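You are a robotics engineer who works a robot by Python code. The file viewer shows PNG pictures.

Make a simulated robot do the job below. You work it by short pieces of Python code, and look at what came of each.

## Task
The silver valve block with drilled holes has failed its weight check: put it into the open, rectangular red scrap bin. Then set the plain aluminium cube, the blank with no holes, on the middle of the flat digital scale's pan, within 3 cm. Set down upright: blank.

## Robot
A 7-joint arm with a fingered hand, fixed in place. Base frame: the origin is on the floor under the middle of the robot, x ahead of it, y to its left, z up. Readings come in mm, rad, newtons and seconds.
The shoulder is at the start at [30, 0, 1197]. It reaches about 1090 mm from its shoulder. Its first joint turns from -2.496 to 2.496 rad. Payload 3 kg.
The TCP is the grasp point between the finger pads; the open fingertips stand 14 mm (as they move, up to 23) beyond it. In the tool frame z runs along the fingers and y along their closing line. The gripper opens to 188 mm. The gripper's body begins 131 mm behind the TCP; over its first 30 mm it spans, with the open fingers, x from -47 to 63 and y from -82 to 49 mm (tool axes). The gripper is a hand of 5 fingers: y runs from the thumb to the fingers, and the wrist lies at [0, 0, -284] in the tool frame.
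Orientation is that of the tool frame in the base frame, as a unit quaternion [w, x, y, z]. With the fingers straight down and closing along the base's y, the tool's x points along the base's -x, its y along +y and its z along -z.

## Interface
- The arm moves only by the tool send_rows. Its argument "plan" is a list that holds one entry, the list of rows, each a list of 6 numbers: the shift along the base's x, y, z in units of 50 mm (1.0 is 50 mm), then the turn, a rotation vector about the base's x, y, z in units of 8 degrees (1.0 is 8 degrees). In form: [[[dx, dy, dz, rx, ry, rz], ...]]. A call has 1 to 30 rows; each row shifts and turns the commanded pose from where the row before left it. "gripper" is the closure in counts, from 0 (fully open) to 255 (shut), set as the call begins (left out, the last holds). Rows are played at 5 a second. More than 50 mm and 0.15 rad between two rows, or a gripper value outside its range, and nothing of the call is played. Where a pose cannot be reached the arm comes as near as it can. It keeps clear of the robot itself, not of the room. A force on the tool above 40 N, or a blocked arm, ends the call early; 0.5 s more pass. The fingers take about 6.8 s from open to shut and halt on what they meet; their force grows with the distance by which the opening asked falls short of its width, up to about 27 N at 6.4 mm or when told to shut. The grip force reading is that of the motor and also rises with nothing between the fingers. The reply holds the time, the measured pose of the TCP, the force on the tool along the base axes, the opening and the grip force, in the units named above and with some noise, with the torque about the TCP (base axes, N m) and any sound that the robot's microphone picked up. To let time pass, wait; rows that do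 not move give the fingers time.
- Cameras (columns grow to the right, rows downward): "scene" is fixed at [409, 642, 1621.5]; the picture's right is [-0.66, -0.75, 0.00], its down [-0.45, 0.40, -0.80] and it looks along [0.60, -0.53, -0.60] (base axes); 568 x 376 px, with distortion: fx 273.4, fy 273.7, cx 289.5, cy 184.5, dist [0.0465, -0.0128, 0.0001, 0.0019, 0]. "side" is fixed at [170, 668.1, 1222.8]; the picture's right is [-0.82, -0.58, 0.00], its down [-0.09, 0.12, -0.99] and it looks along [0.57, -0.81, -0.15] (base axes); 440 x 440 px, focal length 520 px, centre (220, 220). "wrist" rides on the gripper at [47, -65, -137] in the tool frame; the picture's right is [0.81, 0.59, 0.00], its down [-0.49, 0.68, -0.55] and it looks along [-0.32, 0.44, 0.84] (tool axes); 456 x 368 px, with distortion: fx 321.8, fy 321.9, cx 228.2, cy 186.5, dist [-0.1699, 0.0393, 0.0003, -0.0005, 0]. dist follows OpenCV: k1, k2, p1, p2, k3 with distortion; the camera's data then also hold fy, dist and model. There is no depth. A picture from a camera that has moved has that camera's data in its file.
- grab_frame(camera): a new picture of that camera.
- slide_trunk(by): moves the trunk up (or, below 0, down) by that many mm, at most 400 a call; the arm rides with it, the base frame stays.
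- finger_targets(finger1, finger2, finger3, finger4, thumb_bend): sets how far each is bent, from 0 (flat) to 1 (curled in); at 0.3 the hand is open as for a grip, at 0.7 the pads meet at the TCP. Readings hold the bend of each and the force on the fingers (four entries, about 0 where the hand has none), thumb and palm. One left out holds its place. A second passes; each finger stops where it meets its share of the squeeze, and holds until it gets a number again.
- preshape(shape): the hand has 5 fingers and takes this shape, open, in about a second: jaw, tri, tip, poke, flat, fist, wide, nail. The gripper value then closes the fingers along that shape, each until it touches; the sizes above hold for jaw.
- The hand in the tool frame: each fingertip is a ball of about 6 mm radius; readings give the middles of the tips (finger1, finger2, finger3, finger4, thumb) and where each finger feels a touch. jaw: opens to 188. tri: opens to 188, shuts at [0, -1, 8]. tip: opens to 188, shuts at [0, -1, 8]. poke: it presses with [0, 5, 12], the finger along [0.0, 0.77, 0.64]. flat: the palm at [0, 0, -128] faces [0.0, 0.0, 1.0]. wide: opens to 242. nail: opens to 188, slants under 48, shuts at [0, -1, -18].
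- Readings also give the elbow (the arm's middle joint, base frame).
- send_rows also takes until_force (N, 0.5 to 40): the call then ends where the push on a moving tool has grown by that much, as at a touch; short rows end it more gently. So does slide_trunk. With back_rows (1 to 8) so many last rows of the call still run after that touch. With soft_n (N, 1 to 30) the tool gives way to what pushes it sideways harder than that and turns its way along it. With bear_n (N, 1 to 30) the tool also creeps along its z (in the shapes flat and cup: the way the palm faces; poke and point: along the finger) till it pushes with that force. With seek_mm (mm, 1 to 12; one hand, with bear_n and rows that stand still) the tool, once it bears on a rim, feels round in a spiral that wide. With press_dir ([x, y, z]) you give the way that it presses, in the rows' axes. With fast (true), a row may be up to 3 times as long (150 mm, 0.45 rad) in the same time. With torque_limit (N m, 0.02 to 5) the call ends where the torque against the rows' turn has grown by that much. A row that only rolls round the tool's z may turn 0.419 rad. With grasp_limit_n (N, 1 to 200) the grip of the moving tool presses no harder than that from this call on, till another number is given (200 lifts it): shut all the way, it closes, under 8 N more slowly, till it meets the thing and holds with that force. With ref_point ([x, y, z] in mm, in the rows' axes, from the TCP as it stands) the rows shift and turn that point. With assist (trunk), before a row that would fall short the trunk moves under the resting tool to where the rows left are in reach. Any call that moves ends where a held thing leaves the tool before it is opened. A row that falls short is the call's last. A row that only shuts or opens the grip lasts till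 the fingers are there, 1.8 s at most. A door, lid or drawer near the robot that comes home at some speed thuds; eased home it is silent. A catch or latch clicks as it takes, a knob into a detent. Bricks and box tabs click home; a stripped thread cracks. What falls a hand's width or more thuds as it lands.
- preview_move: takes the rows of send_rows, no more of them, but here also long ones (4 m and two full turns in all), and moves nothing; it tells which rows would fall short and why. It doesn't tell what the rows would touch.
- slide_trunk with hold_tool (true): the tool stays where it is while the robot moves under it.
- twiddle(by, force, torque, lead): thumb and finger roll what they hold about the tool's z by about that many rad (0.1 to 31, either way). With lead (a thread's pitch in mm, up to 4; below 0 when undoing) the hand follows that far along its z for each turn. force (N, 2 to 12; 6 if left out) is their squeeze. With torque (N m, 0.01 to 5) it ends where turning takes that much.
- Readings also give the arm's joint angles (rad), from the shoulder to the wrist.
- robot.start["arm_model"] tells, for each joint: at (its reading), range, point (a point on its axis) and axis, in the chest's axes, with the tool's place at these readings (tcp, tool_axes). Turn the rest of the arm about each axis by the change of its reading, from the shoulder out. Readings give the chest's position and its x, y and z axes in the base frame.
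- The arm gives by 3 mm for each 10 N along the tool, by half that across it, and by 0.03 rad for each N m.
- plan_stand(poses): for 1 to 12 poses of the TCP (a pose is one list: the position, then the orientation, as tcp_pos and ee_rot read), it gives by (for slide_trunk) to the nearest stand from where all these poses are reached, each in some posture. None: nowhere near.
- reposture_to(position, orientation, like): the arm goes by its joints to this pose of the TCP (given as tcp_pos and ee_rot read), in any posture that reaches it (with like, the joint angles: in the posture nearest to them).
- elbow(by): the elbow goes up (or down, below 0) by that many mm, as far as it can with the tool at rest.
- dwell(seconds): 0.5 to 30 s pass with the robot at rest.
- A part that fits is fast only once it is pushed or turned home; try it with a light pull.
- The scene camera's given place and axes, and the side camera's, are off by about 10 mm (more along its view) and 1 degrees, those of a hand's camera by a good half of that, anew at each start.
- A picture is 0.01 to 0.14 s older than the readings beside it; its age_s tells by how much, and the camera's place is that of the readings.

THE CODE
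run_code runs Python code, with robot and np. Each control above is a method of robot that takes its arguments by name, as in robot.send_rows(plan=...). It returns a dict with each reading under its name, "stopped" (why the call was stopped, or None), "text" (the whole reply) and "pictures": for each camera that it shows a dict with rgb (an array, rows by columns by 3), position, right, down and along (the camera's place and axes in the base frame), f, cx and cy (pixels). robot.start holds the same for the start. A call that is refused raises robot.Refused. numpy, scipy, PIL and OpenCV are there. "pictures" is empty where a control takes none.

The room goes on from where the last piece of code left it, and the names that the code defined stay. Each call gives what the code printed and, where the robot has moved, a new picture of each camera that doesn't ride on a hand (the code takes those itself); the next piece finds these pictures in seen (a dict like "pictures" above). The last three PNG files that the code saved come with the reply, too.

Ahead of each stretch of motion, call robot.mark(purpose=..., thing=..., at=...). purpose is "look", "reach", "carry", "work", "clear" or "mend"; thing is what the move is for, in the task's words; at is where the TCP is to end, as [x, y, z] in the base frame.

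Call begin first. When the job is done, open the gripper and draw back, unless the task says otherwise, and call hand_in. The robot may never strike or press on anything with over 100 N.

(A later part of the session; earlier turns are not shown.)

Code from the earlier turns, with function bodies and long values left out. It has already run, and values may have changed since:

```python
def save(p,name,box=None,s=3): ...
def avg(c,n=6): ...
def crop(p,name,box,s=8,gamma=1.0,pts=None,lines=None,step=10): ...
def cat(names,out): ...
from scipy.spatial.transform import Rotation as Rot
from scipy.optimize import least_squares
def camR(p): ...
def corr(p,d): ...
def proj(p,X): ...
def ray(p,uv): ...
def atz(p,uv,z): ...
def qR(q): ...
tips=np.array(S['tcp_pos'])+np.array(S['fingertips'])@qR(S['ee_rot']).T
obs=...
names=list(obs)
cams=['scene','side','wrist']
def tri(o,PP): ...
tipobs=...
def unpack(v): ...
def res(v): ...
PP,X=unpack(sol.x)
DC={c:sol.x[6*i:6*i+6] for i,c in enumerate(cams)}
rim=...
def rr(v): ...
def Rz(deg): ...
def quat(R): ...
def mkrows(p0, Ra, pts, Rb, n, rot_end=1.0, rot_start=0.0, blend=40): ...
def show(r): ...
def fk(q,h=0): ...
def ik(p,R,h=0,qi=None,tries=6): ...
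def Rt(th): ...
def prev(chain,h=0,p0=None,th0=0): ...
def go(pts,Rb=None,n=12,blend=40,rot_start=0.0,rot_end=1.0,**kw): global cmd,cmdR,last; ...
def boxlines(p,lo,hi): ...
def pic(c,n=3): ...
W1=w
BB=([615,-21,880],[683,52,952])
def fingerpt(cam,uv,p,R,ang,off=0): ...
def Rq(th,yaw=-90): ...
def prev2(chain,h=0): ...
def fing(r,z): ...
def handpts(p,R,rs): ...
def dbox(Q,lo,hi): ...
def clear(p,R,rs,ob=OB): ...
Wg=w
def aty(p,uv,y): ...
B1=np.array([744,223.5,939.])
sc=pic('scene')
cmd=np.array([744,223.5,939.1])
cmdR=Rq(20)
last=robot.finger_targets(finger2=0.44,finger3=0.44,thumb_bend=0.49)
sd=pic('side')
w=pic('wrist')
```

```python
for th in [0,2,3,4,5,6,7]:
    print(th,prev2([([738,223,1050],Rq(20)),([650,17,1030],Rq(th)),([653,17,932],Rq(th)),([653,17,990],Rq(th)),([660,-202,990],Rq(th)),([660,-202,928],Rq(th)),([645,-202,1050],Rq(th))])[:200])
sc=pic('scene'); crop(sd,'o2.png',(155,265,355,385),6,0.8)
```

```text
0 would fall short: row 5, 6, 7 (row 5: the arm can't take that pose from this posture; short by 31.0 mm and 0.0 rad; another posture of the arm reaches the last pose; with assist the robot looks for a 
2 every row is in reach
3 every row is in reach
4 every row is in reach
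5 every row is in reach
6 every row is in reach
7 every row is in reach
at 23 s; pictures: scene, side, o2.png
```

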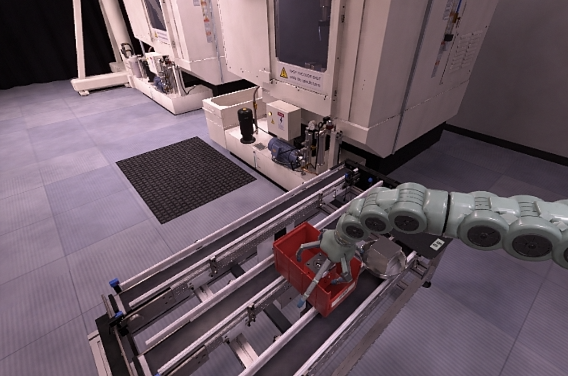

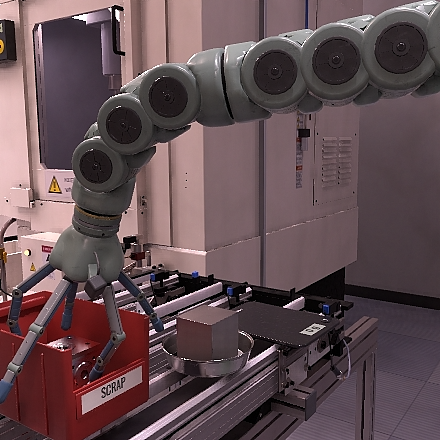

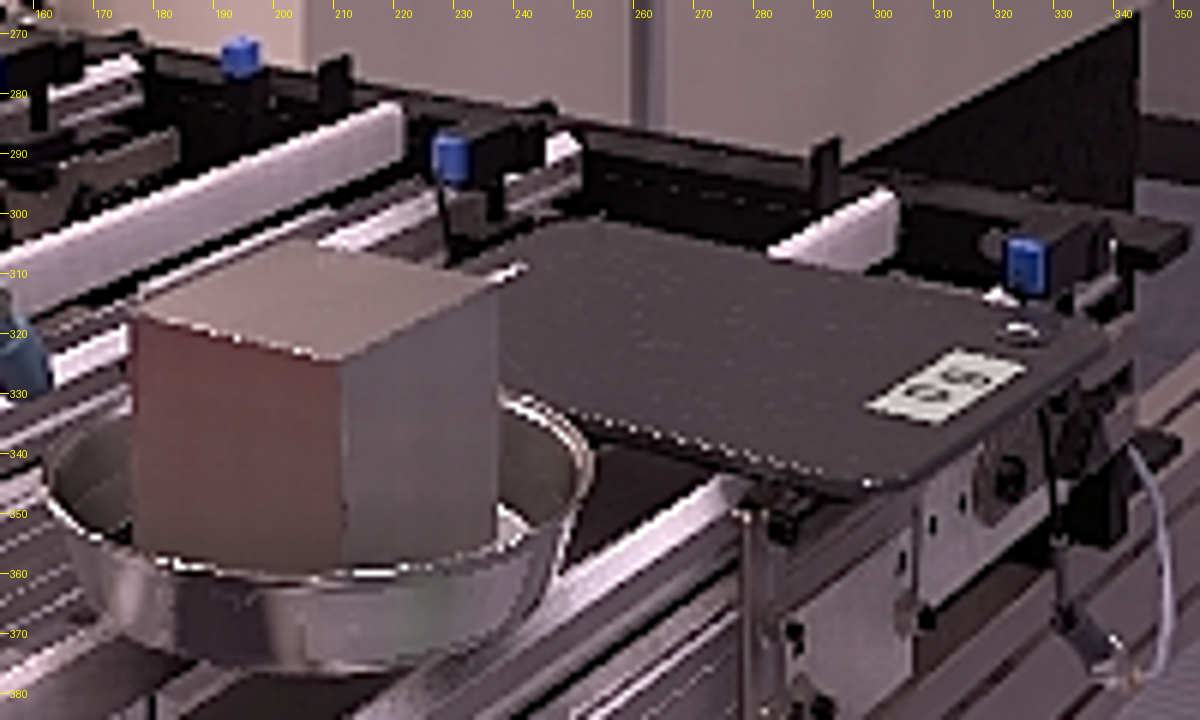

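```python
G2=np.array([653,16.5,933.])
pts=[[736,223,1062],[651,17,1062],[651,17,1020]]
rows=np.array(mkrows(cmd,cmdR,pts,Rq(4),18,blend=45,rot_start=0.45))
p=cmd.copy();R=cmdR; mins=[]
for rw in rows:
    p=p+rw[:3]*50;R=Rot.from_rotvec(np.radians(rw[3:]*8)).as_matrix()@R
    mins.append(min(clear(p,R,[None,68,68,None,56]).values()))
print(mins)
if min(mins)>5:
    robot.mark(purpose='reach',thing='plain aluminium cube (blank)',at=G2.tolist())
    r=go(pts,Rq(4),n=18,blend=45,rot_start=0.45)
    if r and not r['stopped']:
        last=robot.preshape(shape='jaw'); print(last['text'])
        w=pic('wrist',5); W2=w
        crop(w,'o1.png',(0,0,456,368),3,0.7,lines=boxlines(w,*BB),step=20)
```

```text
[8.2, 14.1, 19.3, 24.1, 40.7, 61.9, 59.4, 48.3, 42.6, 48.0, 63.7, 80.0, 84.6, 83.0, 75.0, 62.9, 55.7, 53.3]
clock: 26.7
tcp_pos: [651.3, 16.7, 1018.5]
ee_rot: [0.023, 0.707, 0.706, 0.025]
wrist_force: [0.5, 0.1, -1.0]
wrist_torque: [0.03, -0.03, 0.02]
gripper_width: 123.4
grip_force: 0.1
shape: fingers
bend: [0.0, 0.44, 0.44, 0.0, 0.48]
finger forces: [0.0, 0.0, 0.0, 0.1, 0.1, 0.0]
fingertips: [[135.2, -44.9, -17.0], [40.9, 55.3, 6.4], [-41.0, 54.2, 7.9], [-136.4, -44.1, -17.1], [-0.1, -55.4, 7.5]]
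joint angles: [-0.11, 0.41, 0.061, 0.171, -0.04, 0.387, 0.007]
elbow: [450.0, 10.3, 1437.1]
joints allow a turn about the tool's z of: [3.142, -3.142]
trunk travel left (down, up): [-304.0, 186.0]
chest position: [1.0, -0.6, 1280.3]
chest axes: [[1.0, 0.0, 0.0], [0.0, 1.0, 0.0], [0.0, 0.0, 1.0]]
clock: 27.6
tcp_pos: [651.6, 16.8, 1019.0]
ee_rot: [0.024, 0.707, 0.707, 0.027]
wrist_force: [0.3, -0.5, -0.5]
wrist_torque: [-0.02, 0.0, 0.04]
gripper_width: 182.8
grip_force: 0.0
shape: jaw
bend: [0.3, 0.3, 0.3, 0.3, 0.31]
finger forces: [0.0, 0.1, 0.0, 0.0, 0.1, 0.1]
fingertips: [[96.4, -30.8, 6.3], [58.1, 79.6, 7.5], [-58.1, 79.9, 8.0], [-96.4, -31.2, 7.1], [0.1, -97.8, 8.7]]
joint angles: [-0.108, 0.408, 0.061, 0.171, -0.04, 0.384, 0.009]
elbow: [450.2, 11.0, 1438.4]
trunk travel left (down, up): [-304.0, 186.0]
chest position: [1.0, -0.6, 1280.3]
chest axes: [[1.0, 0.0, 0.0], [0.0, 1.0, 0.0], [0.0, 0.0, 1.0]]
at 28 s; pictures: scene, side, o1.png
```

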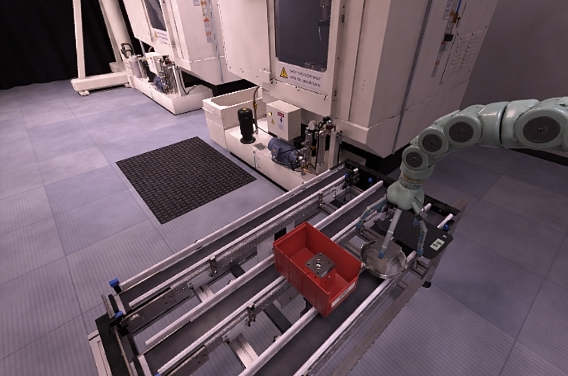

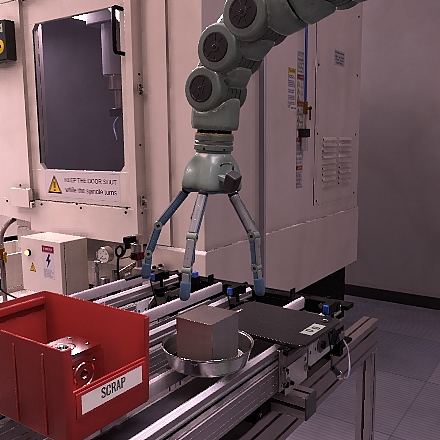

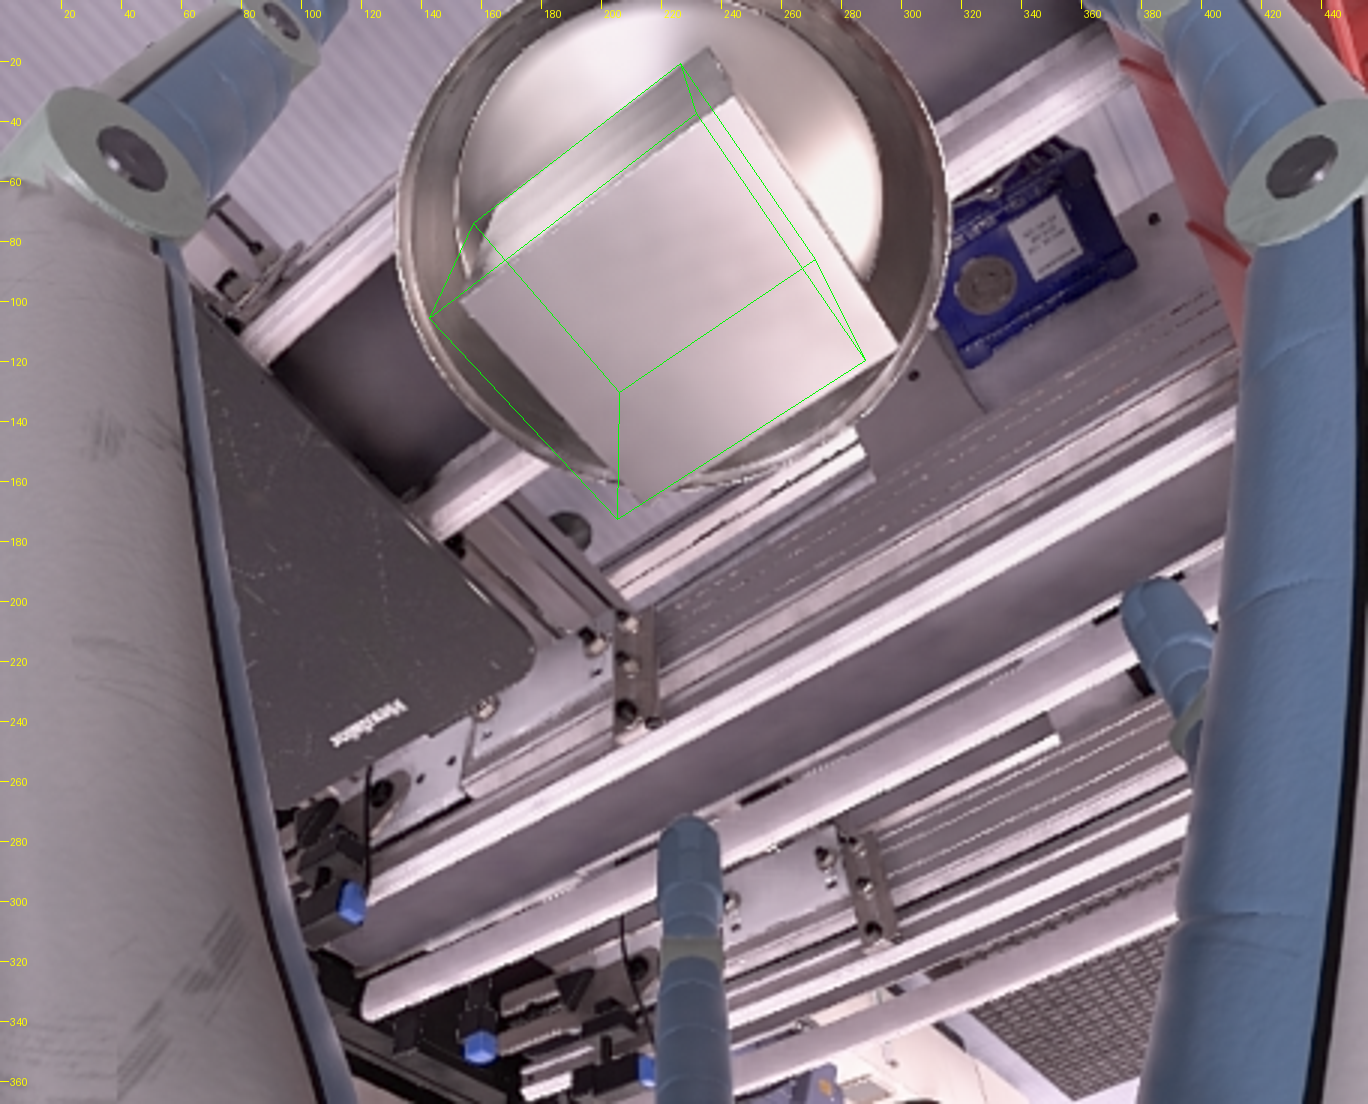

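```python
obs2={k:dict(v) for k,v in obs.items()}
for n,uv in dict(bA=(153.3,99.7),bB=(244,31.5),bC=(299.3,114.5),bD=(215,168.3)).items(): obs2[n]['W2']=uv
for n,uv in dict(bD=(321.3,268),bC=(349,303.5),vB=(299.5,135),vC=(220,167.5)).items(): obs2[n]['W1']=uv
for n,uv in dict(vB=(268,97),vBb=(229,24.5),T=(15,33.5)).items(): obs2[n]['Wg']=uv
base=dict(PP,W1=W1,W2=W2,Wg=Wg)
def unpack2(v):
    Q={c:corr(base[c],v[6*i:6*i+6]) for i,c in enumerate(cams)}
    for j,c in enumerate(['W1','W2','Wg','wrist']): Q[c]=corr(corr(base[c],v[12:18]),v[18+6*j:24+6*j])
    return Q,dict(zip(names,v[42:].reshape(-1,3)))
def res2(v):
    Q,X=unpack2(v); r=[]
    for n in names:
        for c,uv in obs2[n].items(): r+=list((proj(Q[c],X[n])[0]-uv)/(1.2 if n.startswith('bin') or c[0]=='W' else 0.5))
    for c in tipobs:
        for i,uv in tipobs[c].items(): r+=list((proj(Q[c],tips[i])[0]-uv)/(3 if c=='wrist' else 1))
    for i,c in enumerate(cams):
        k=0.6 if c=='wrist' else 1
        r+=list((v[6*i:6*i+6]+DC[c])/(k*np.array([7,7,12,.012,.012,.012])))
    r+=list(v[18:42]/np.tile([.7,.7,.7,.002,.002,.002],4))
    for g in (['bA','bB','bC','bD'],['d1','d2','d3','d4','vBb','vCb'],['vB','vC','vD','vhole'],['binA','binB','binC','binD']):
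        z=np.array([X[n][2] for n in g]); r+=list((z-z.mean())/1.0)
    r+=list(X['vB'][:2]-X['vBb'][:2])+list(X['vC'][:2]-X['vCb'][:2])
    return np.array(r)
s2=least_squares(res2,np.r_[np.zeros(42),np.array([X[n] for n in names]).ravel()],loss='soft_l1',x_scale='jac',max_nfev=40)
Q2,X2=unpack2(s2.x); print(s2.x[:42].reshape(-1,6).round(4),s2.cost)
for n in names[:15]: print(n,X2[n].round(1),{c:(proj(Q2[c],X2[n])[0]-uv).round(1).tolist() for c,uv in obs2[n].items()})
print('blank',np.mean([X2[n] for n in ['bA','bB','bC','bD']],0))
zs=X2['d2'][2]
for uv in [(150,59),(258,62),(230,142),(125,129)]: print(atz(Q2['wrist'],uv,zs).round(1))
```

```text
[[-3.22750e+00  2.11190e+00 -1.45043e+01 -2.60000e-03  5.80000e-03
  -1.70000e-03]
 [-8.26500e-01  1.02220e+00 -1.31485e+01 -4.00000e-04  2.80000e-03
  -4.70000e-03]
 [-3.19920e+00  3.02200e-01 -1.76970e+00  3.50000e-03 -5.50000e-03
   3.70000e-03]
 [ 1.67000e-02 -1.70600e-01  5.45000e-02 -5.00000e-04 -3.00000e-04
   5.00000e-04]
 [-3.04600e-01  1.30500e-01  7.51000e-02  2.00000e-04  4.00000e-04
   4.00000e-04]
 [-1.45200e-01  1.38900e-01 -2.07300e-01 -1.00000e-04  4.00000e-04
  -1.00000e-04]
 [ 3.89600e-01 -4.43000e-02  3.48000e-02  7.00000e-04 -1.10000e-03
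  -5.00000e-04]] 22.949466665964223
bA [616.5 -16.9 949.8] {'wrist': [0.5, -0.2], 'side': [-0.3, 0.1], 'scene': [0.2, -0.0], 'W2': [0.2, 1.3]}
bB [615.1  57.2 950.2] {'wrist': [-0.1, 0.3], 'side': [-0.1, 0.4], 'scene': [0.0, -0.3], 'W2': [-0.6, -0.2]}
bC [684.8  58.3 949.7] {'wrist': [-0.1, -0.2], 'side': [-0.4, -0.7], 'scene': [0.3, 0.8], 'W2': [0.1, -0.0], 'W1': [0.4, -0.5]}
bD [684.9 -16.2 949.7] {'wrist': [-0.4, 0.2], 'side': [-0.1, -0.1], 'scene': [0.3, 0.1], 'W2': [-0.2, -0.5], 'W1': [0.6, -0.1]}
d1 [ 550.8 -225.1  875.4] {'wrist': [0.1, 0.1], 'side': [0.0, -0.1], 'scene': [0.1, -0.4]}
d2 [ 575.  -226.   876.1] {'wrist': [0.0, -0.1], 'side': [-0.1, -0.0], 'scene': [-0.1, 0.1]}
d3 [ 576.8 -165.3  876. ] {'wrist': [-0.1, 0.1], 'side': [0.3, 0.0], 'scene': [-0.1, 0.0]}
d4 [ 553.2 -164.6  875.6] {'wrist': [0.1, 0.1], 'side': [0.2, -0.1], 'scene': [-0.3, -0.4]}
T [ 563.  -250.6  878.7] {'wrist': [-0.2, 0.2], 'side': [0.1, 0.1], 'scene': [0.0, -0.1], 'Wg': [-0.4, -0.4]}
vB [ 631.5 -165.7  950.3] {'wrist': [0.1, -0.0], 'side': [0.1, 0.1], 'scene': [0.4, 0.7], 'W1': [-0.9, 0.3], 'Wg': [0.1, 0.5]}
vD [ 701.  -240.1  950.2] {'wrist': [0.0, 0.0], 'scene': [0.1, -0.3]}
vC [ 701.1 -166.6  950.6] {'side': [0.1, 0.1], 'scene': [0.1, -0.3], 'W1': [0.2, -0.3]}
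vBb [ 632.  -166.2  876.8] {'side': [0.1, 0.1], 'scene': [-0.2, 1.0], 'Wg': [-0.0, -0.2]}
vCb [ 700.8 -167.   876.1] {'side': [-0.1, -0.1], 'scene': [-0.5, 0.4]}
vhole [ 669.8 -199.6  950.9] {'wrist': [0.2, -0.4], 'scene': [-0.2, -0.2], 'side': [-0.7, -0.0]}
blank [650.33927645  20.59831618 949.84457308]
[ 659.3 -284.1  876.1]
[ 542.7 -193.9  876.1]
[ 643.9 -117.3  876.1]
[ 760.2 -229.5  876.1]
at 28 s; pictures: none, as the robot has not moved
```

```python
def pic(c,n=3):
    i=cams.index(c); return corr(corr(avg(c,n),DC[c]),s2.x[6*i:6*i+6])
G2=np.array([653.3,20.8,931.])
robot.mark(purpose='reach',thing='plain aluminium cube (blank)',at=G2.tolist())
r=go([G2],n=11,gripper=92)
if r and not r['stopped'] and max(r['finger forces'])<1:
    last=robot.send_rows(plan=[[[0]*6]*4],gripper=255); print(last['text'])
w=pic('wrist'); sd=pic('side')
crop(w,'o1.png',(0,0,456,368),2,0.7,step=20)
crop(sd,'o2.png',(130,220,300,390),6,0.8)
print(np.array(last['tcp_pos'])+np.array(last['fingertips'])@qR(last['ee_rot']).T)
```

```text
clock: 30.3
tcp_pos: [654.0, 21.3, 930.5]
ee_rot: [0.024, 0.707, 0.707, 0.027]
wrist_force: [0.4, 0.6, 0.3]
wrist_torque: [-0.03, -0.02, -0.03]
gripper_width: 116.9
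grip_force: 0.1
shape: jaw
bend: [0.44, 0.45, 0.44, 0.45, 0.45]
finger forces: [0.1, 0.1, 0.0, 0.0, 0.0, 0.0]
fingertips: [[63.6, -21.3, 7.8], [39.7, 52.8, 7.3], [-38.7, 54.3, 6.8], [-63.7, -19.7, 8.2], [0.4, -66.0, 7.6]]
joint angles: [-0.113, 0.475, 0.059, 0.155, -0.016, 0.342, 0.003]
elbow: [463.0, 19.0, 1369.4]
joints allow a turn about the tool's z of: [3.142, -3.142]
trunk travel left (down, up): [-304.0, 186.0]
chest position: [1.0, -0.6, 1280.4]
chest axes: [[1.0, 0.0, 0.0], [0.0, 1.0, 0.0], [0.0, 0.0, 1.0]]
clock: 33.6
tcp_pos: [654.5, 20.9, 930.2]
ee_rot: [0.022, 0.707, 0.707, 0.025]
wrist_force: [4.0, -0.4, 0.2]
mean force: [1.18, -0.05, 0.15]
wrist_torque: [0.0, 0.09, 0.0]
gripper_width: 73.3
grip_force: 27.3
shape: jaw
bend: [0.55, 0.56, 0.56, 0.55, 0.54]
finger forces: [23.6, 22.3, 22.3, 23.7, 28.4, 0.1]
fingertips: [[40.2, -13.0, 7.7], [22.7, 32.2, 6.3], [-23.2, 32.6, 7.1], [-40.9, -12.8, 6.9], [0.4, -44.0, 6.9]]
touch: [[37.3, -12.9, 6.6], [22.9, 28.9, 7.3], [-23.4, 29.5, 7.6], [-38.3, -12.6, 7.2], [0.0, -41.6, 7.5]]
joint angles: [-0.113, 0.476, 0.058, 0.15, -0.016, 0.347, 0.003]
elbow: [463.2, 19.7, 1368.2]
joints allow a turn about the tool's z of: [3.142, -3.142]
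trunk travel left (down, up): [-304.0, 186.0]
chest position: [1.3, -0.6, 1280.3]
chest axes: [[1.0, 0.0, -0.0003], [0.0, 1.0, 0.0], [0.0003, 0.0, 1.0]]
[[642.03434418  61.13410708 921.82419837]
 [687.04407723  43.62196238 926.14839994]
 [687.50278455  -2.27429035 925.18218388]
 [642.19220509 -19.96858265 922.29195749]
 [611.05525171  21.3354416  920.39519318]]
at 34 s; pictures: scene, side, o1.png, o2.png
```

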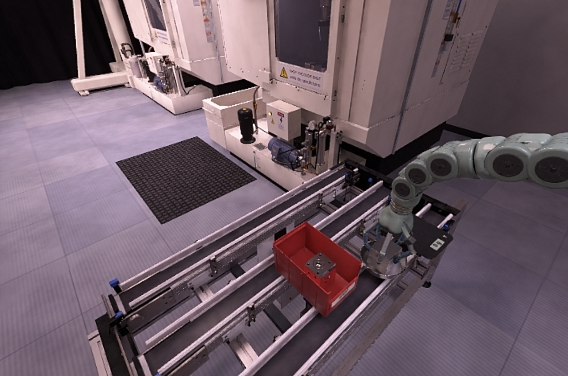

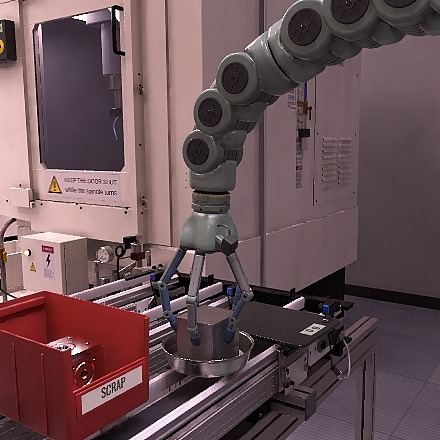

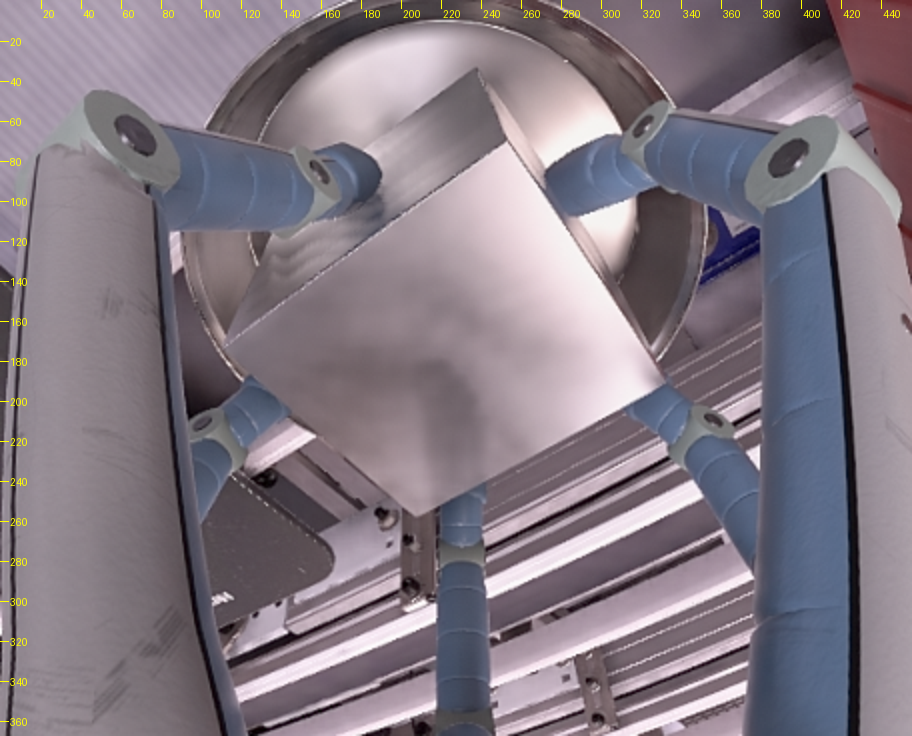

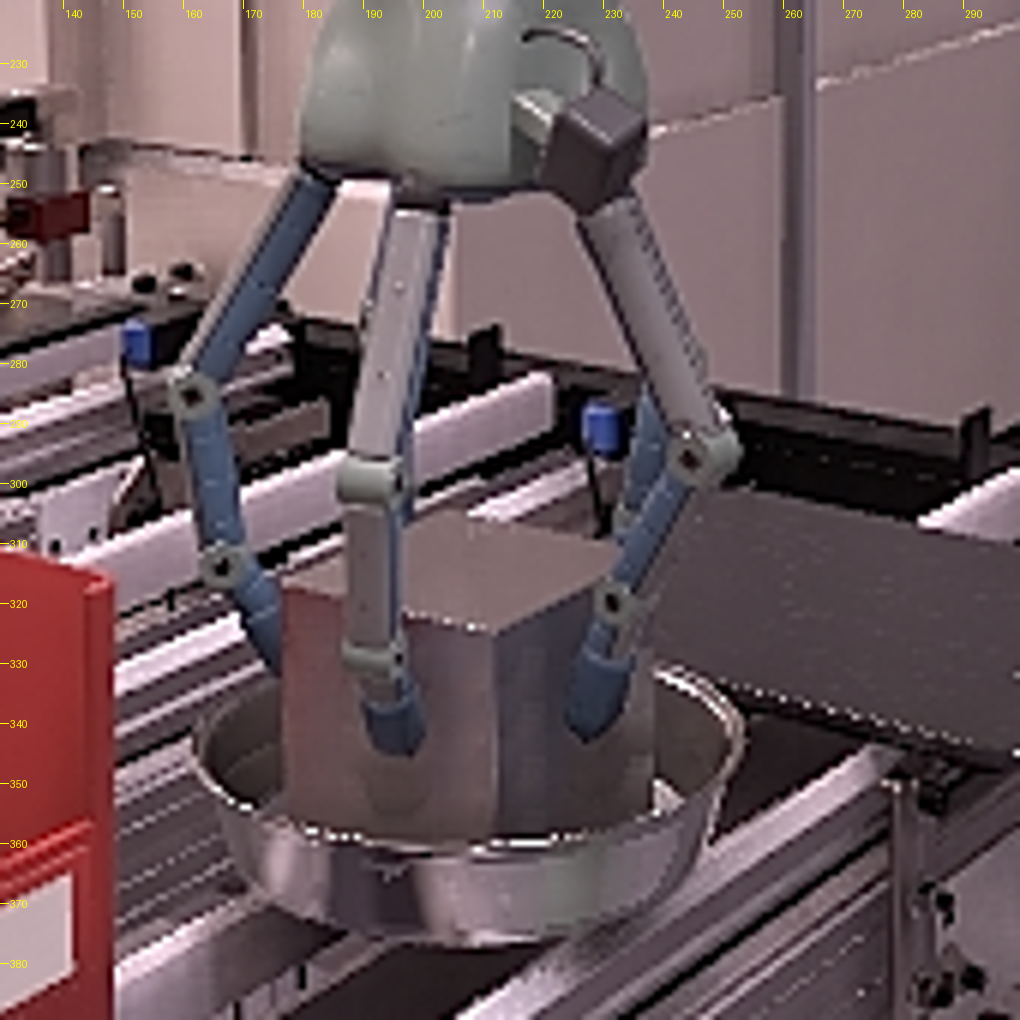

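```python
T2=np.array([661,-201,930.])
robot.mark(purpose='carry',thing='plain aluminium cube (blank)',at=T2.tolist())
r=go([[653.3,20.8,1000],[661,-201,1000],[661,-201,940]],n=18,blend=30)
w=pic('wrist'); sd=pic('side')
crop(w,'o1.png',(0,0,456,368),2,0.7,step=20)
crop(sd,'o2.png',(155,220,355,385),6,0.8)
```

```text
clock: 37.9
tcp_pos: [661.9, -200.2, 939.1]
ee_rot: [0.025, 0.707, 0.707, 0.024]
wrist_force: [0.5, 0.0, -10.8]
wrist_torque: [-0.01, -0.04, -0.03]
gripper_width: 73.4
grip_force: 26.8
shape: jaw
bend: [0.55, 0.56, 0.56, 0.55, 0.54]
finger forces: [24.4, 20.6, 20.3, 24.6, 28.0, 0.0]
fingertips: [[40.2, -13.0, 7.7], [22.7, 32.2, 6.3], [-23.2, 32.6, 7.1], [-40.9, -12.8, 6.9], [0.4, -44.0, 6.9]]
touch: [[37.1, -12.7, 7.0], [23.7, 28.8, 7.3], [-23.8, 28.8, 7.3], [-38.2, -12.5, 7.3], [-0.3, -40.6, 6.9]]
joint angles: [0.134, 0.565, 0.127, -0.01, 0.058, 0.476, -0.391]
elbow: [456.8, -126.6, 1316.4]
joints allow a turn about the tool's z of: [3.316, -2.793]
trunk travel left (down, up): [-304.0, 186.0]
chest position: [0.6, -0.1, 1280.1]
chest axes: [[1.0, 0.0, -0.0005], [0.0, 1.0, 0.0001], [0.0005, -0.0001, 1.0]]
at 38 s; pictures: scene, side, o1.png, o2.png
```

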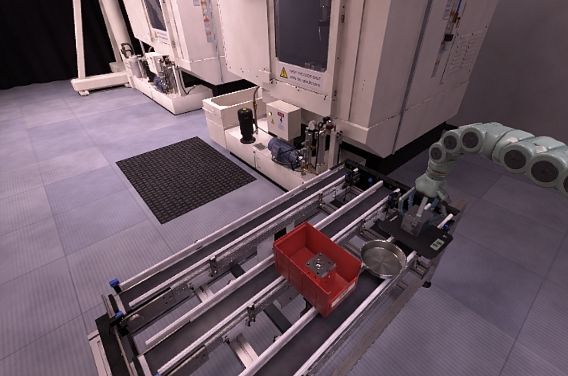

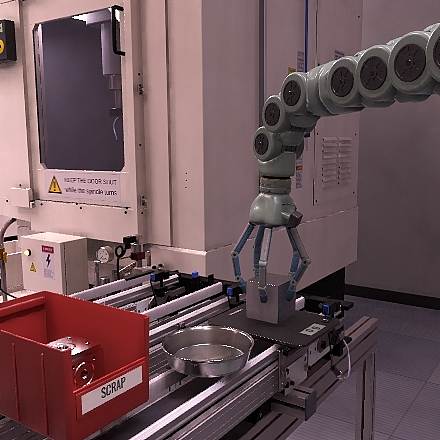

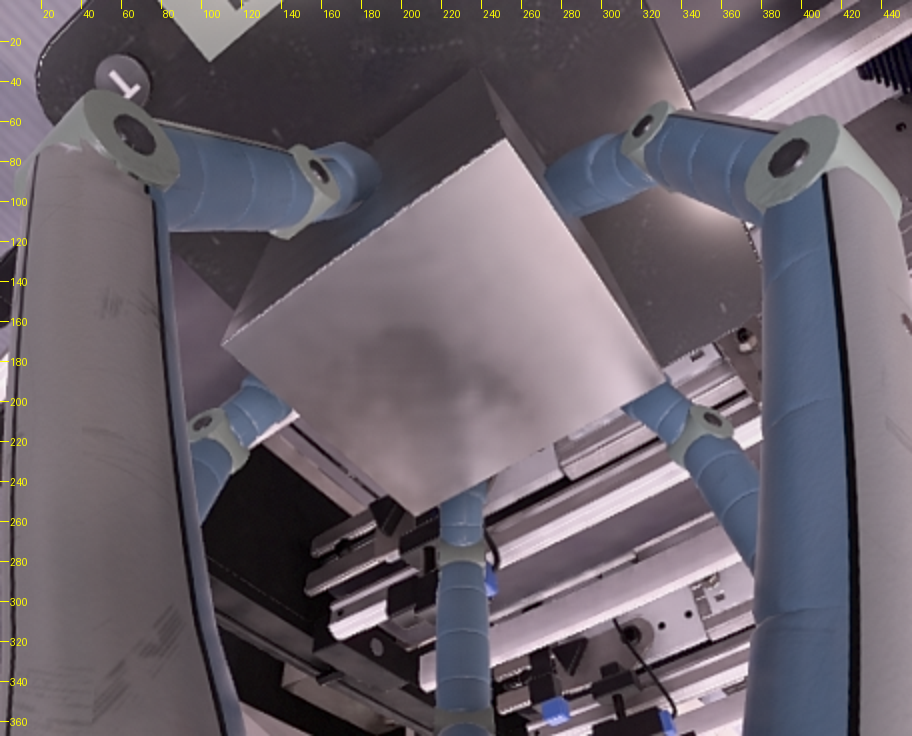

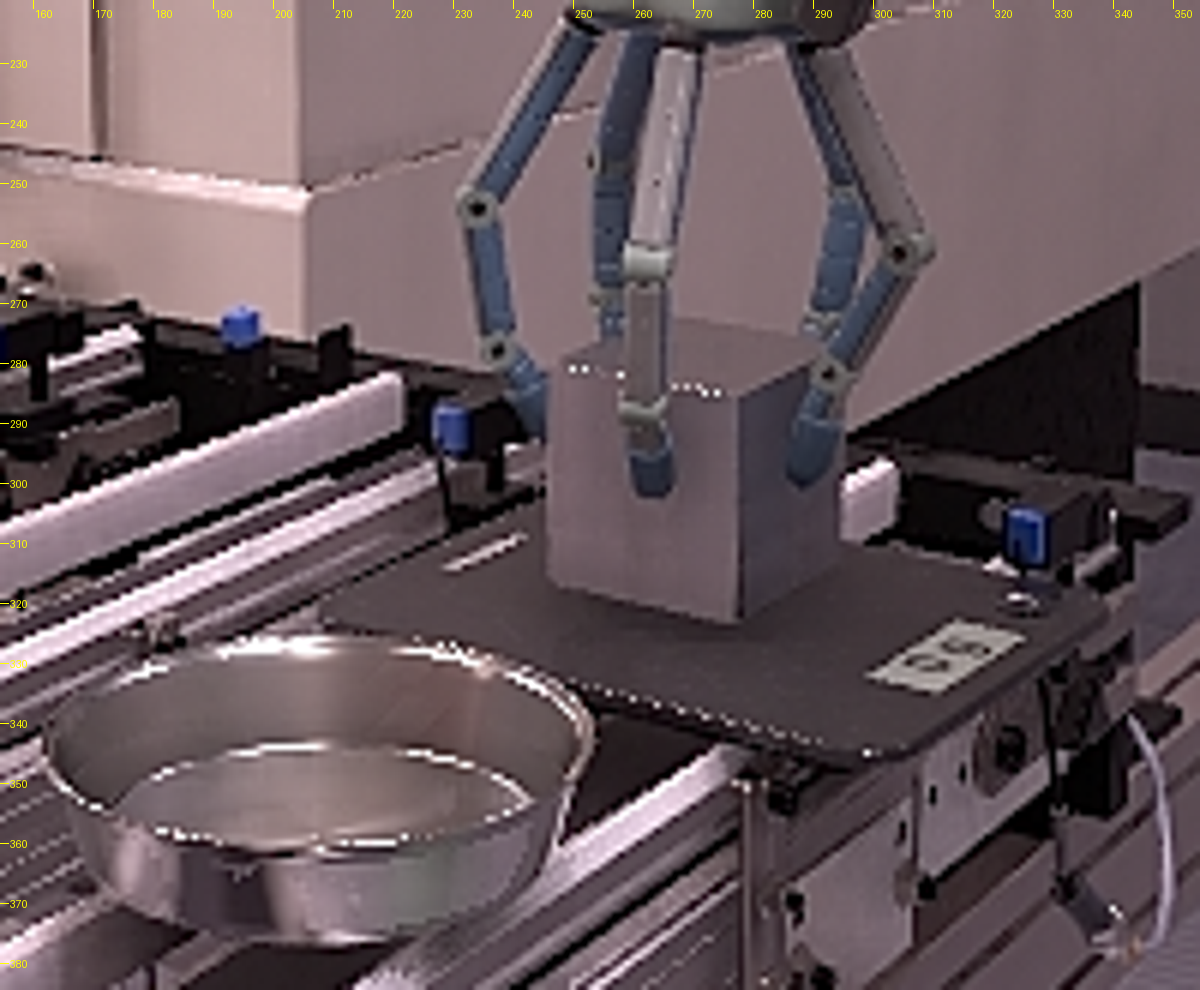

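```python
r=go([[662.5,-201.5,925]],n=7,until_force=7)
sd=pic('side')
crop(sd,'o2.png',(155,220,355,385),6,0.8)
```

```text
clock: 39.7
tcp_pos: [664.7, -202.4, 929.9]
ee_rot: [0.023, 0.706, 0.707, 0.021]
wrist_force: [0.3, 0.8, -7.2]
wrist_torque: [0.05, 0.0, -0.05]
gripper_width: 73.9
grip_force: 26.4
shape: jaw
bend: [0.55, 0.56, 0.56, 0.55, 0.53]
finger forces: [25.8, 20.3, 20.0, 25.6, 28.5, 0.0]
fingertips: [[40.2, -13.0, 7.7], [22.7, 32.2, 6.3], [-23.2, 32.6, 7.1], [-40.9, -12.8, 6.9], [0.4, -44.0, 6.9]]
touch: [[36.2, -12.8, 6.5], [22.6, 29.0, 6.9], [-23.2, 29.7, 6.9], [-39.2, -13.0, 7.2], [0.1, -40.7, 7.0]]
joint angles: [0.197, 0.586, 0.084, -0.03, 0.056, 0.482, -0.367]
elbow: [457.6, -130.0, 1307.0]
joints allow a turn about the tool's z of: [3.316, -2.618]
trunk travel left (down, up): [-304.0, 186.0]
chest position: [0.3, -0.3, 1288.4]
chest axes: [[1.0, 0.0, -0.0005], [0.0, 1.0, 0.0001], [0.0005, -0.0001, 1.0]]
stopped in row 7: the force on the tool changed by as much as was asked; the commanded pose now lies on the row's line, as far along as the tool got
at 40 s; pictures: scene, side, o2.png
```

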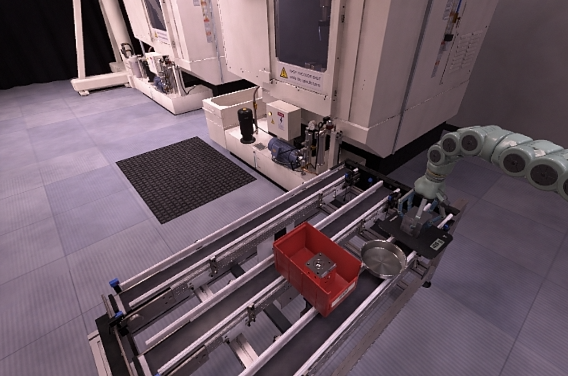

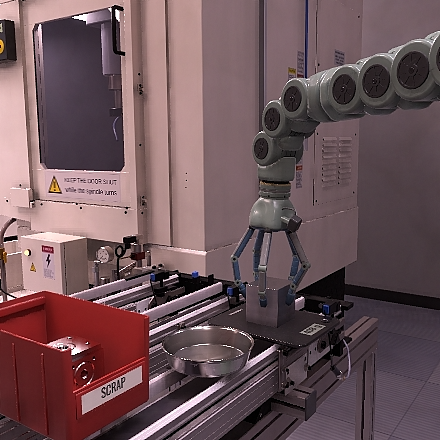

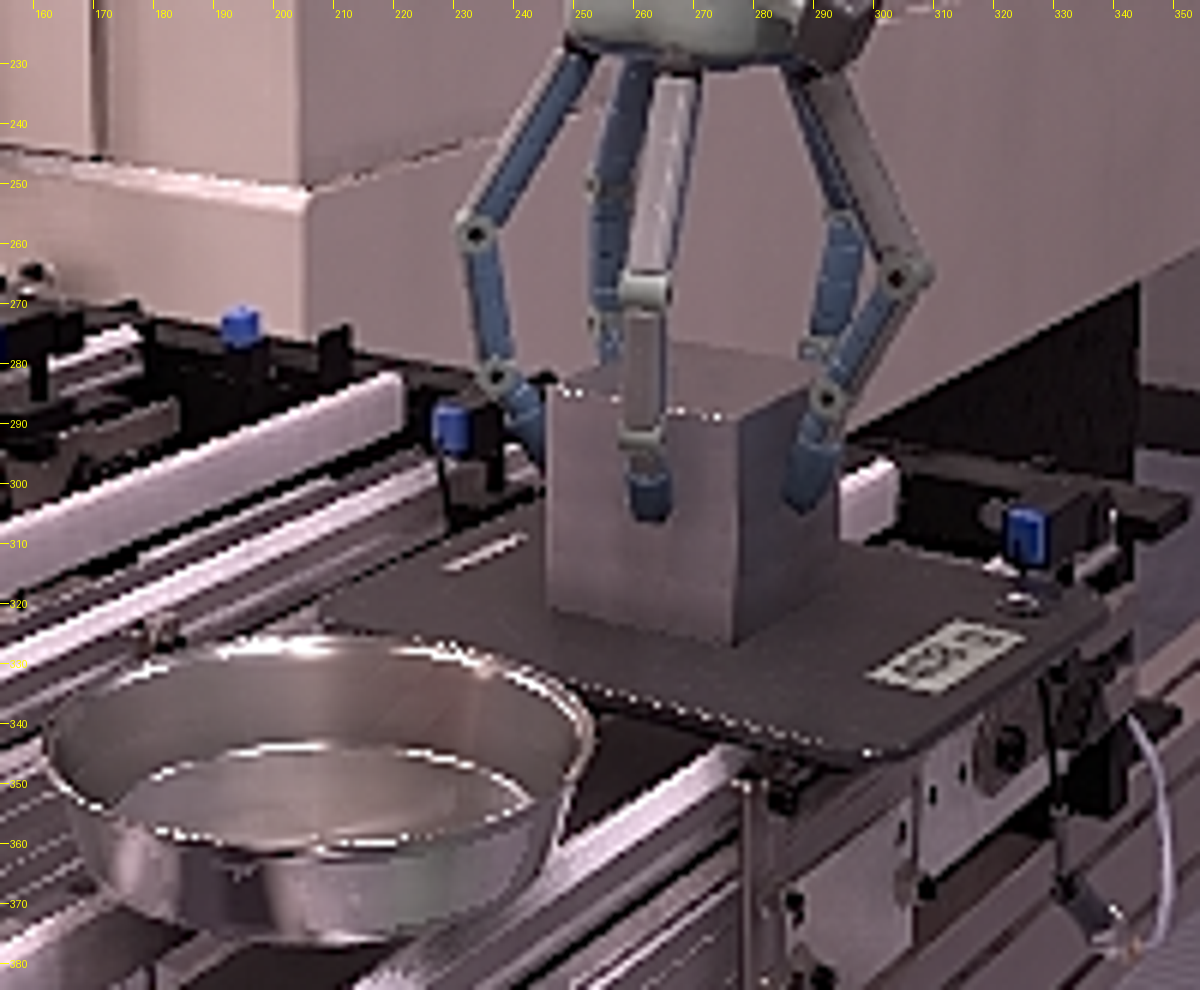

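```python
E=np.array([625,-205,1110.])
robot.mark(purpose='clear',thing='plain aluminium cube (blank)',at=E.tolist())
last=robot.send_rows(plan=[[[0]*6]],gripper=100); print(last['text'])
if max(last['finger forces'])<1 and last['gripper_width']>95:
    r=go([[cmd[0]-3,cmd[1],1000],E],n=11,gripper=0)
w=pic('wrist',5); sd=pic('side',5); sc=pic('scene',5)
NB=([659.4-34.5,-202.6-37,876],[659.4+34.5,-202.6+37,950])
crop(w,'o1.png',(0,0,456,368),3,0.8,step=20,lines=boxlines(w,*NB))
crop(sd,'o2.png',(0,250,360,440),4,0.8)
crop(sc,'o3.png',(260,180,470,330),5,0.7,lines=boxlines(sc,[542.7,-284,876],[760,-117.3,876]),pts=[(361.5,262.5),(328,294),(272.3,243.3),(305,220.8)]+rim['scene'])
```

```text
clock: 41.1
tcp_pos: [662.2, -201.8, 928.7]
ee_rot: [0.025, 0.707, 0.707, 0.023]
wrist_force: [-0.4, 0.0, -0.3]
mean force: [0.26, 0.01, -1.78]
wrist_torque: [0.01, -0.05, -0.01]
gripper_width: 112.8
grip_force: 0.1
shape: jaw
bend: [0.46, 0.46, 0.46, 0.46, 0.47]
finger forces: [0.0, 0.0, 0.0, 0.1, 0.0, 0.1]
fingertips: [[59.8, -19.3, 7.0], [36.4, 52.0, 7.6], [-36.7, 51.1, 6.8], [-59.6, -19.4, 7.9], [-0.1, -62.7, 6.9]]
joint angles: [0.194, 0.581, 0.086, -0.019, 0.052, 0.471, -0.368]
elbow: [458.5, -129.3, 1308.1]
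joints allow a turn about the tool's z of: [3.316, -2.618]
trunk travel left (down, up): [-312.0, 178.0]
chest position: [-0.9, 0.6, 1289.4]
chest axes: [[1.0, 0.0, 0.0], [0.0, 1.0, 0.0], [0.0, 0.0, 1.0]]
clock: 44.3
tcp_pos: [622.3, -204.6, 1109.3]
ee_rot: [0.023, 0.707, 0.707, 0.023]
wrist_force: [-0.3, -0.2, 0.1]
wrist_torque: [-0.04, -0.01, 0.03]
gripper_width: 187.3
grip_force: 0.1
shape: jaw
bend: [0.3, 0.3, 0.3, 0.3, 0.3]
finger forces: [0.0, 0.1, 0.1, 0.0, 0.1, 0.1]
fingertips: [[96.0, -30.8, 8.5], [59.4, 81.3, 8.3], [-58.9, 81.1, 7.7], [-94.5, -31.0, 7.4], [-0.5, -101.2, 7.2]]
joint angles: [0.19, 0.389, 0.106, 0.12, -0.059, 0.475, -0.382]
elbow: [417.7, -131.7, 1487.4]
joints allow a turn about the tool's z of: [3.491, -2.793]
trunk travel left (down, up): [-312.0, 178.0]
chest position: [-0.9, 0.6, 1289.4]
chest axes: [[1.0, 0.0, 0.0], [0.0, 1.0, 0.0], [0.0, 0.0, 1.0]]
at 44 s; pictures: scene, side, o1.png, o2.png, o3.png
```

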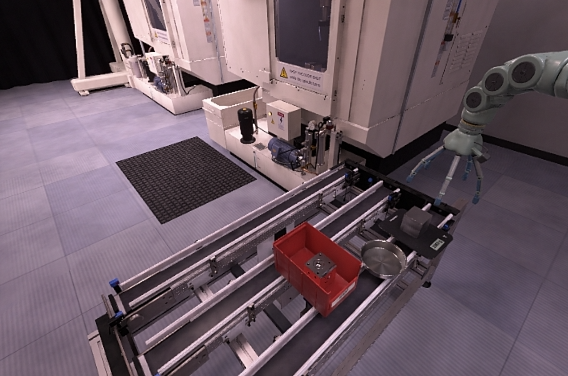

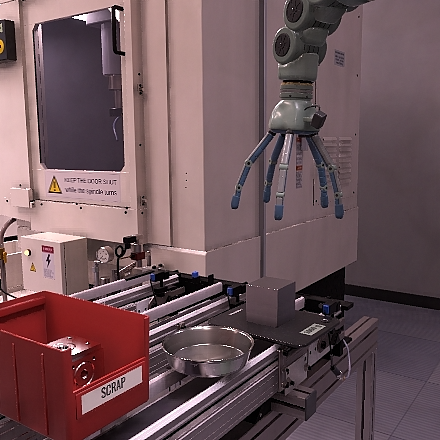

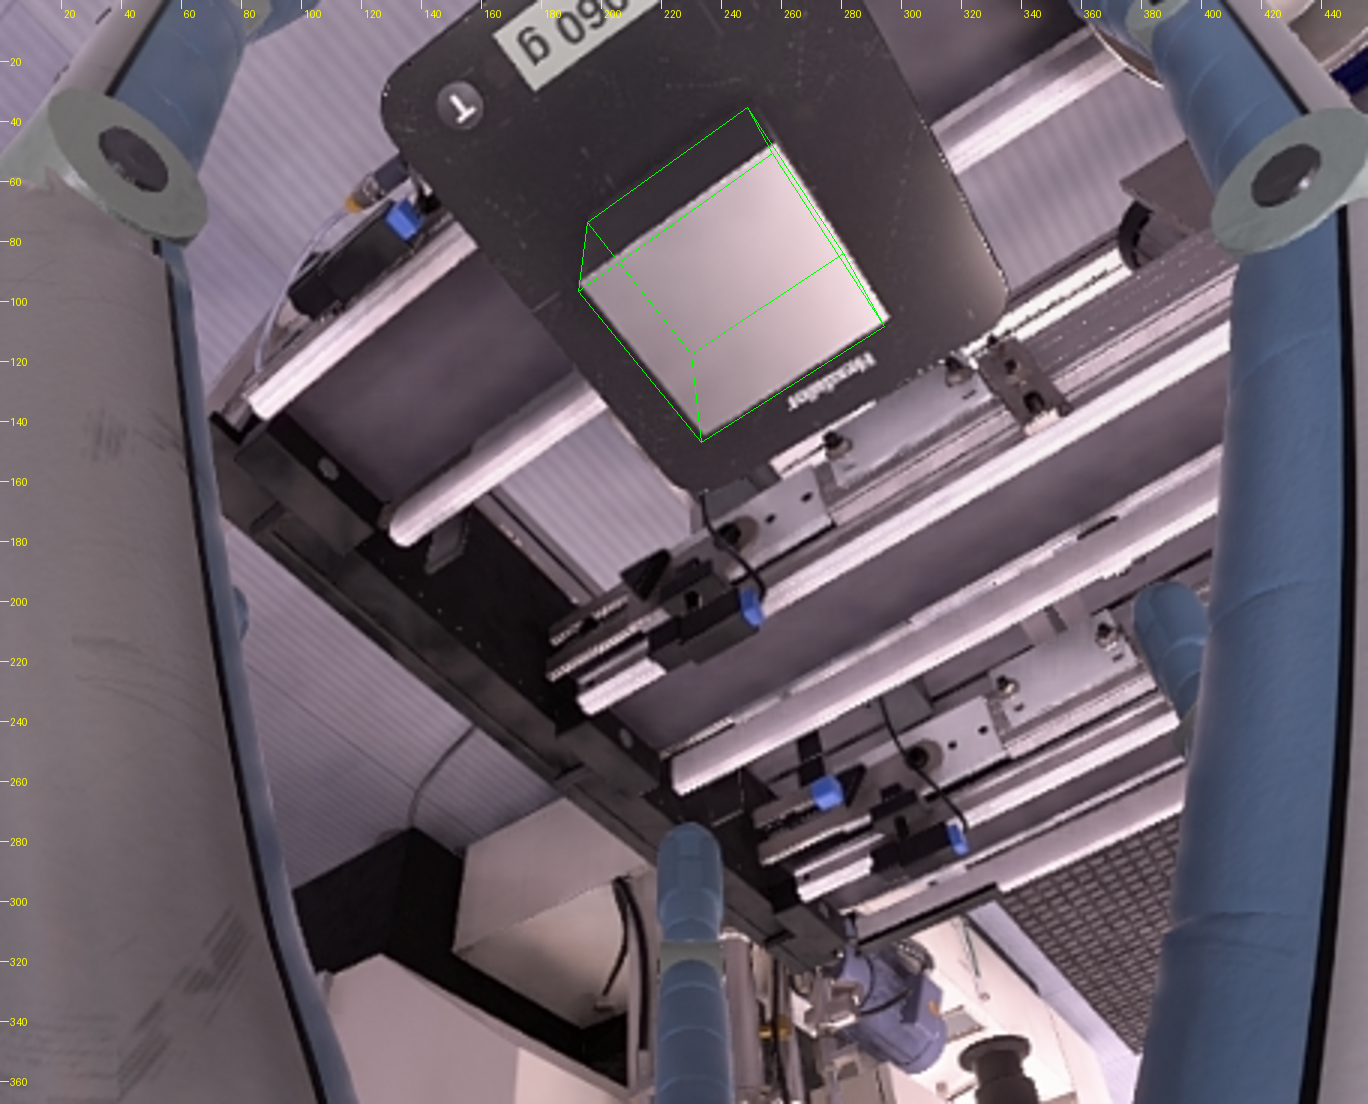

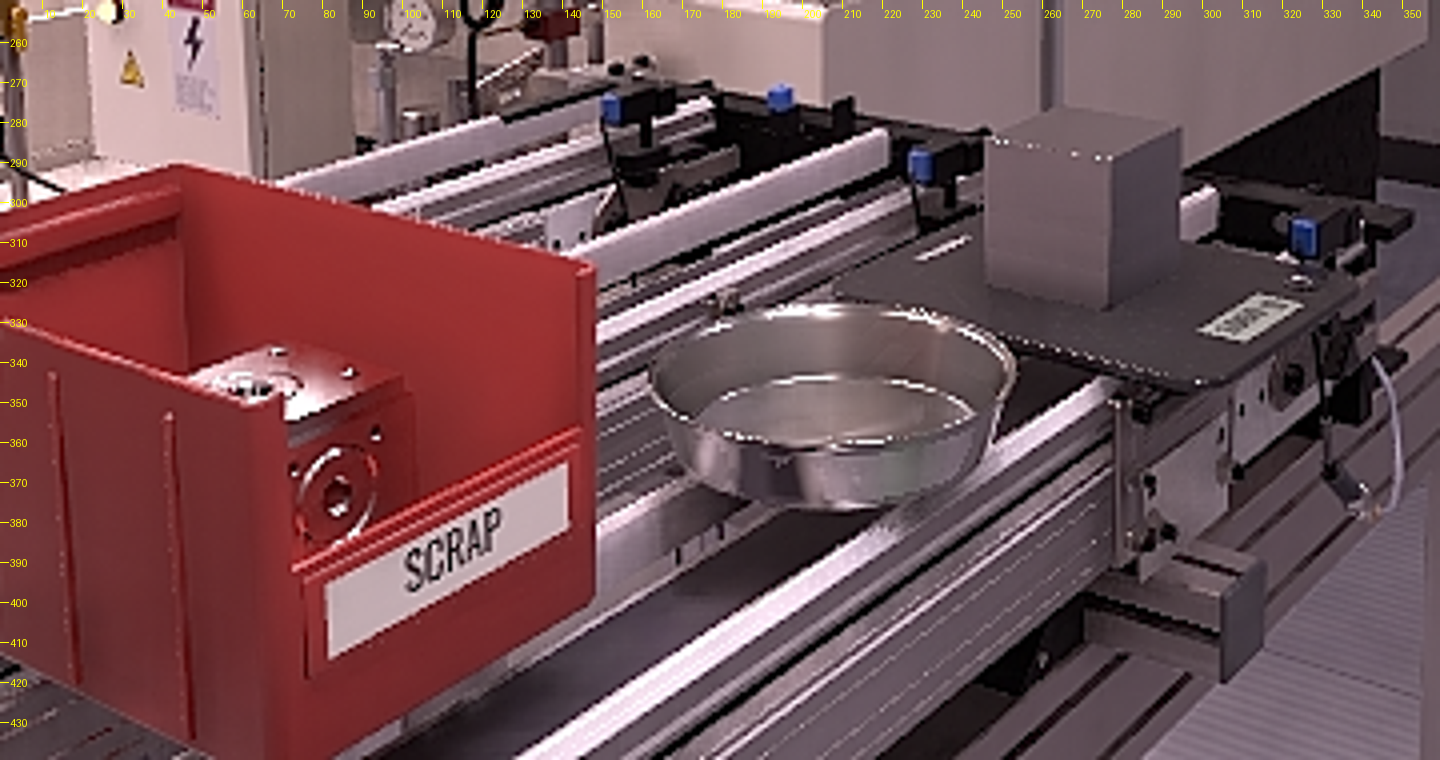

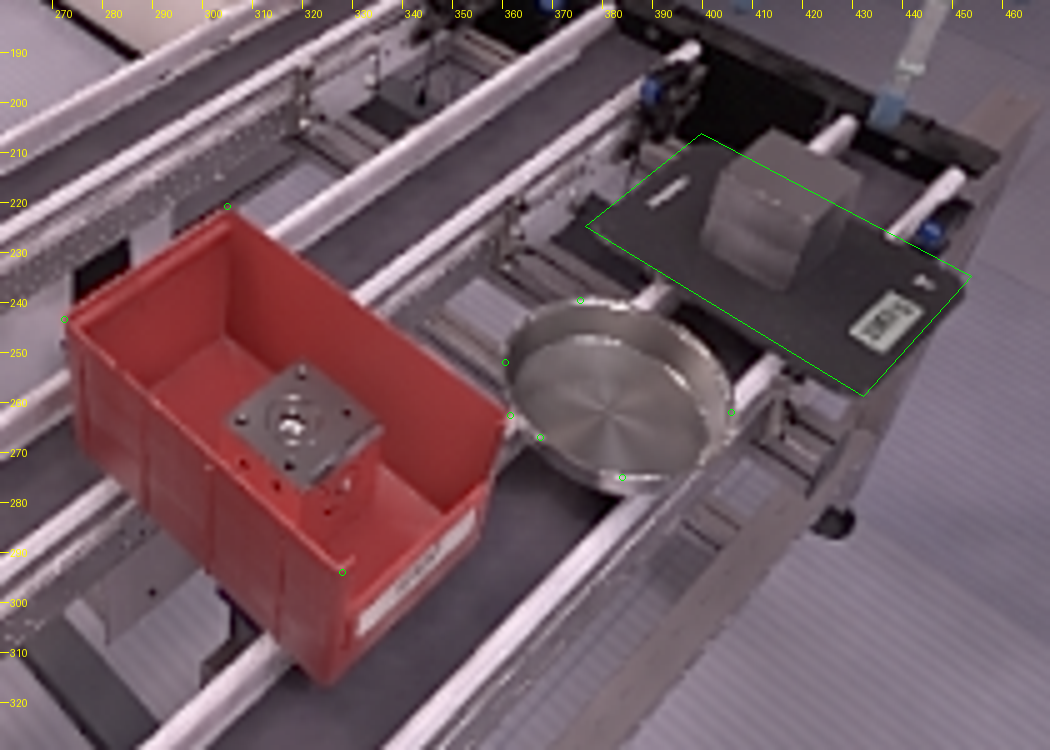

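Request:
hand_in()

```text
Handed in.
```

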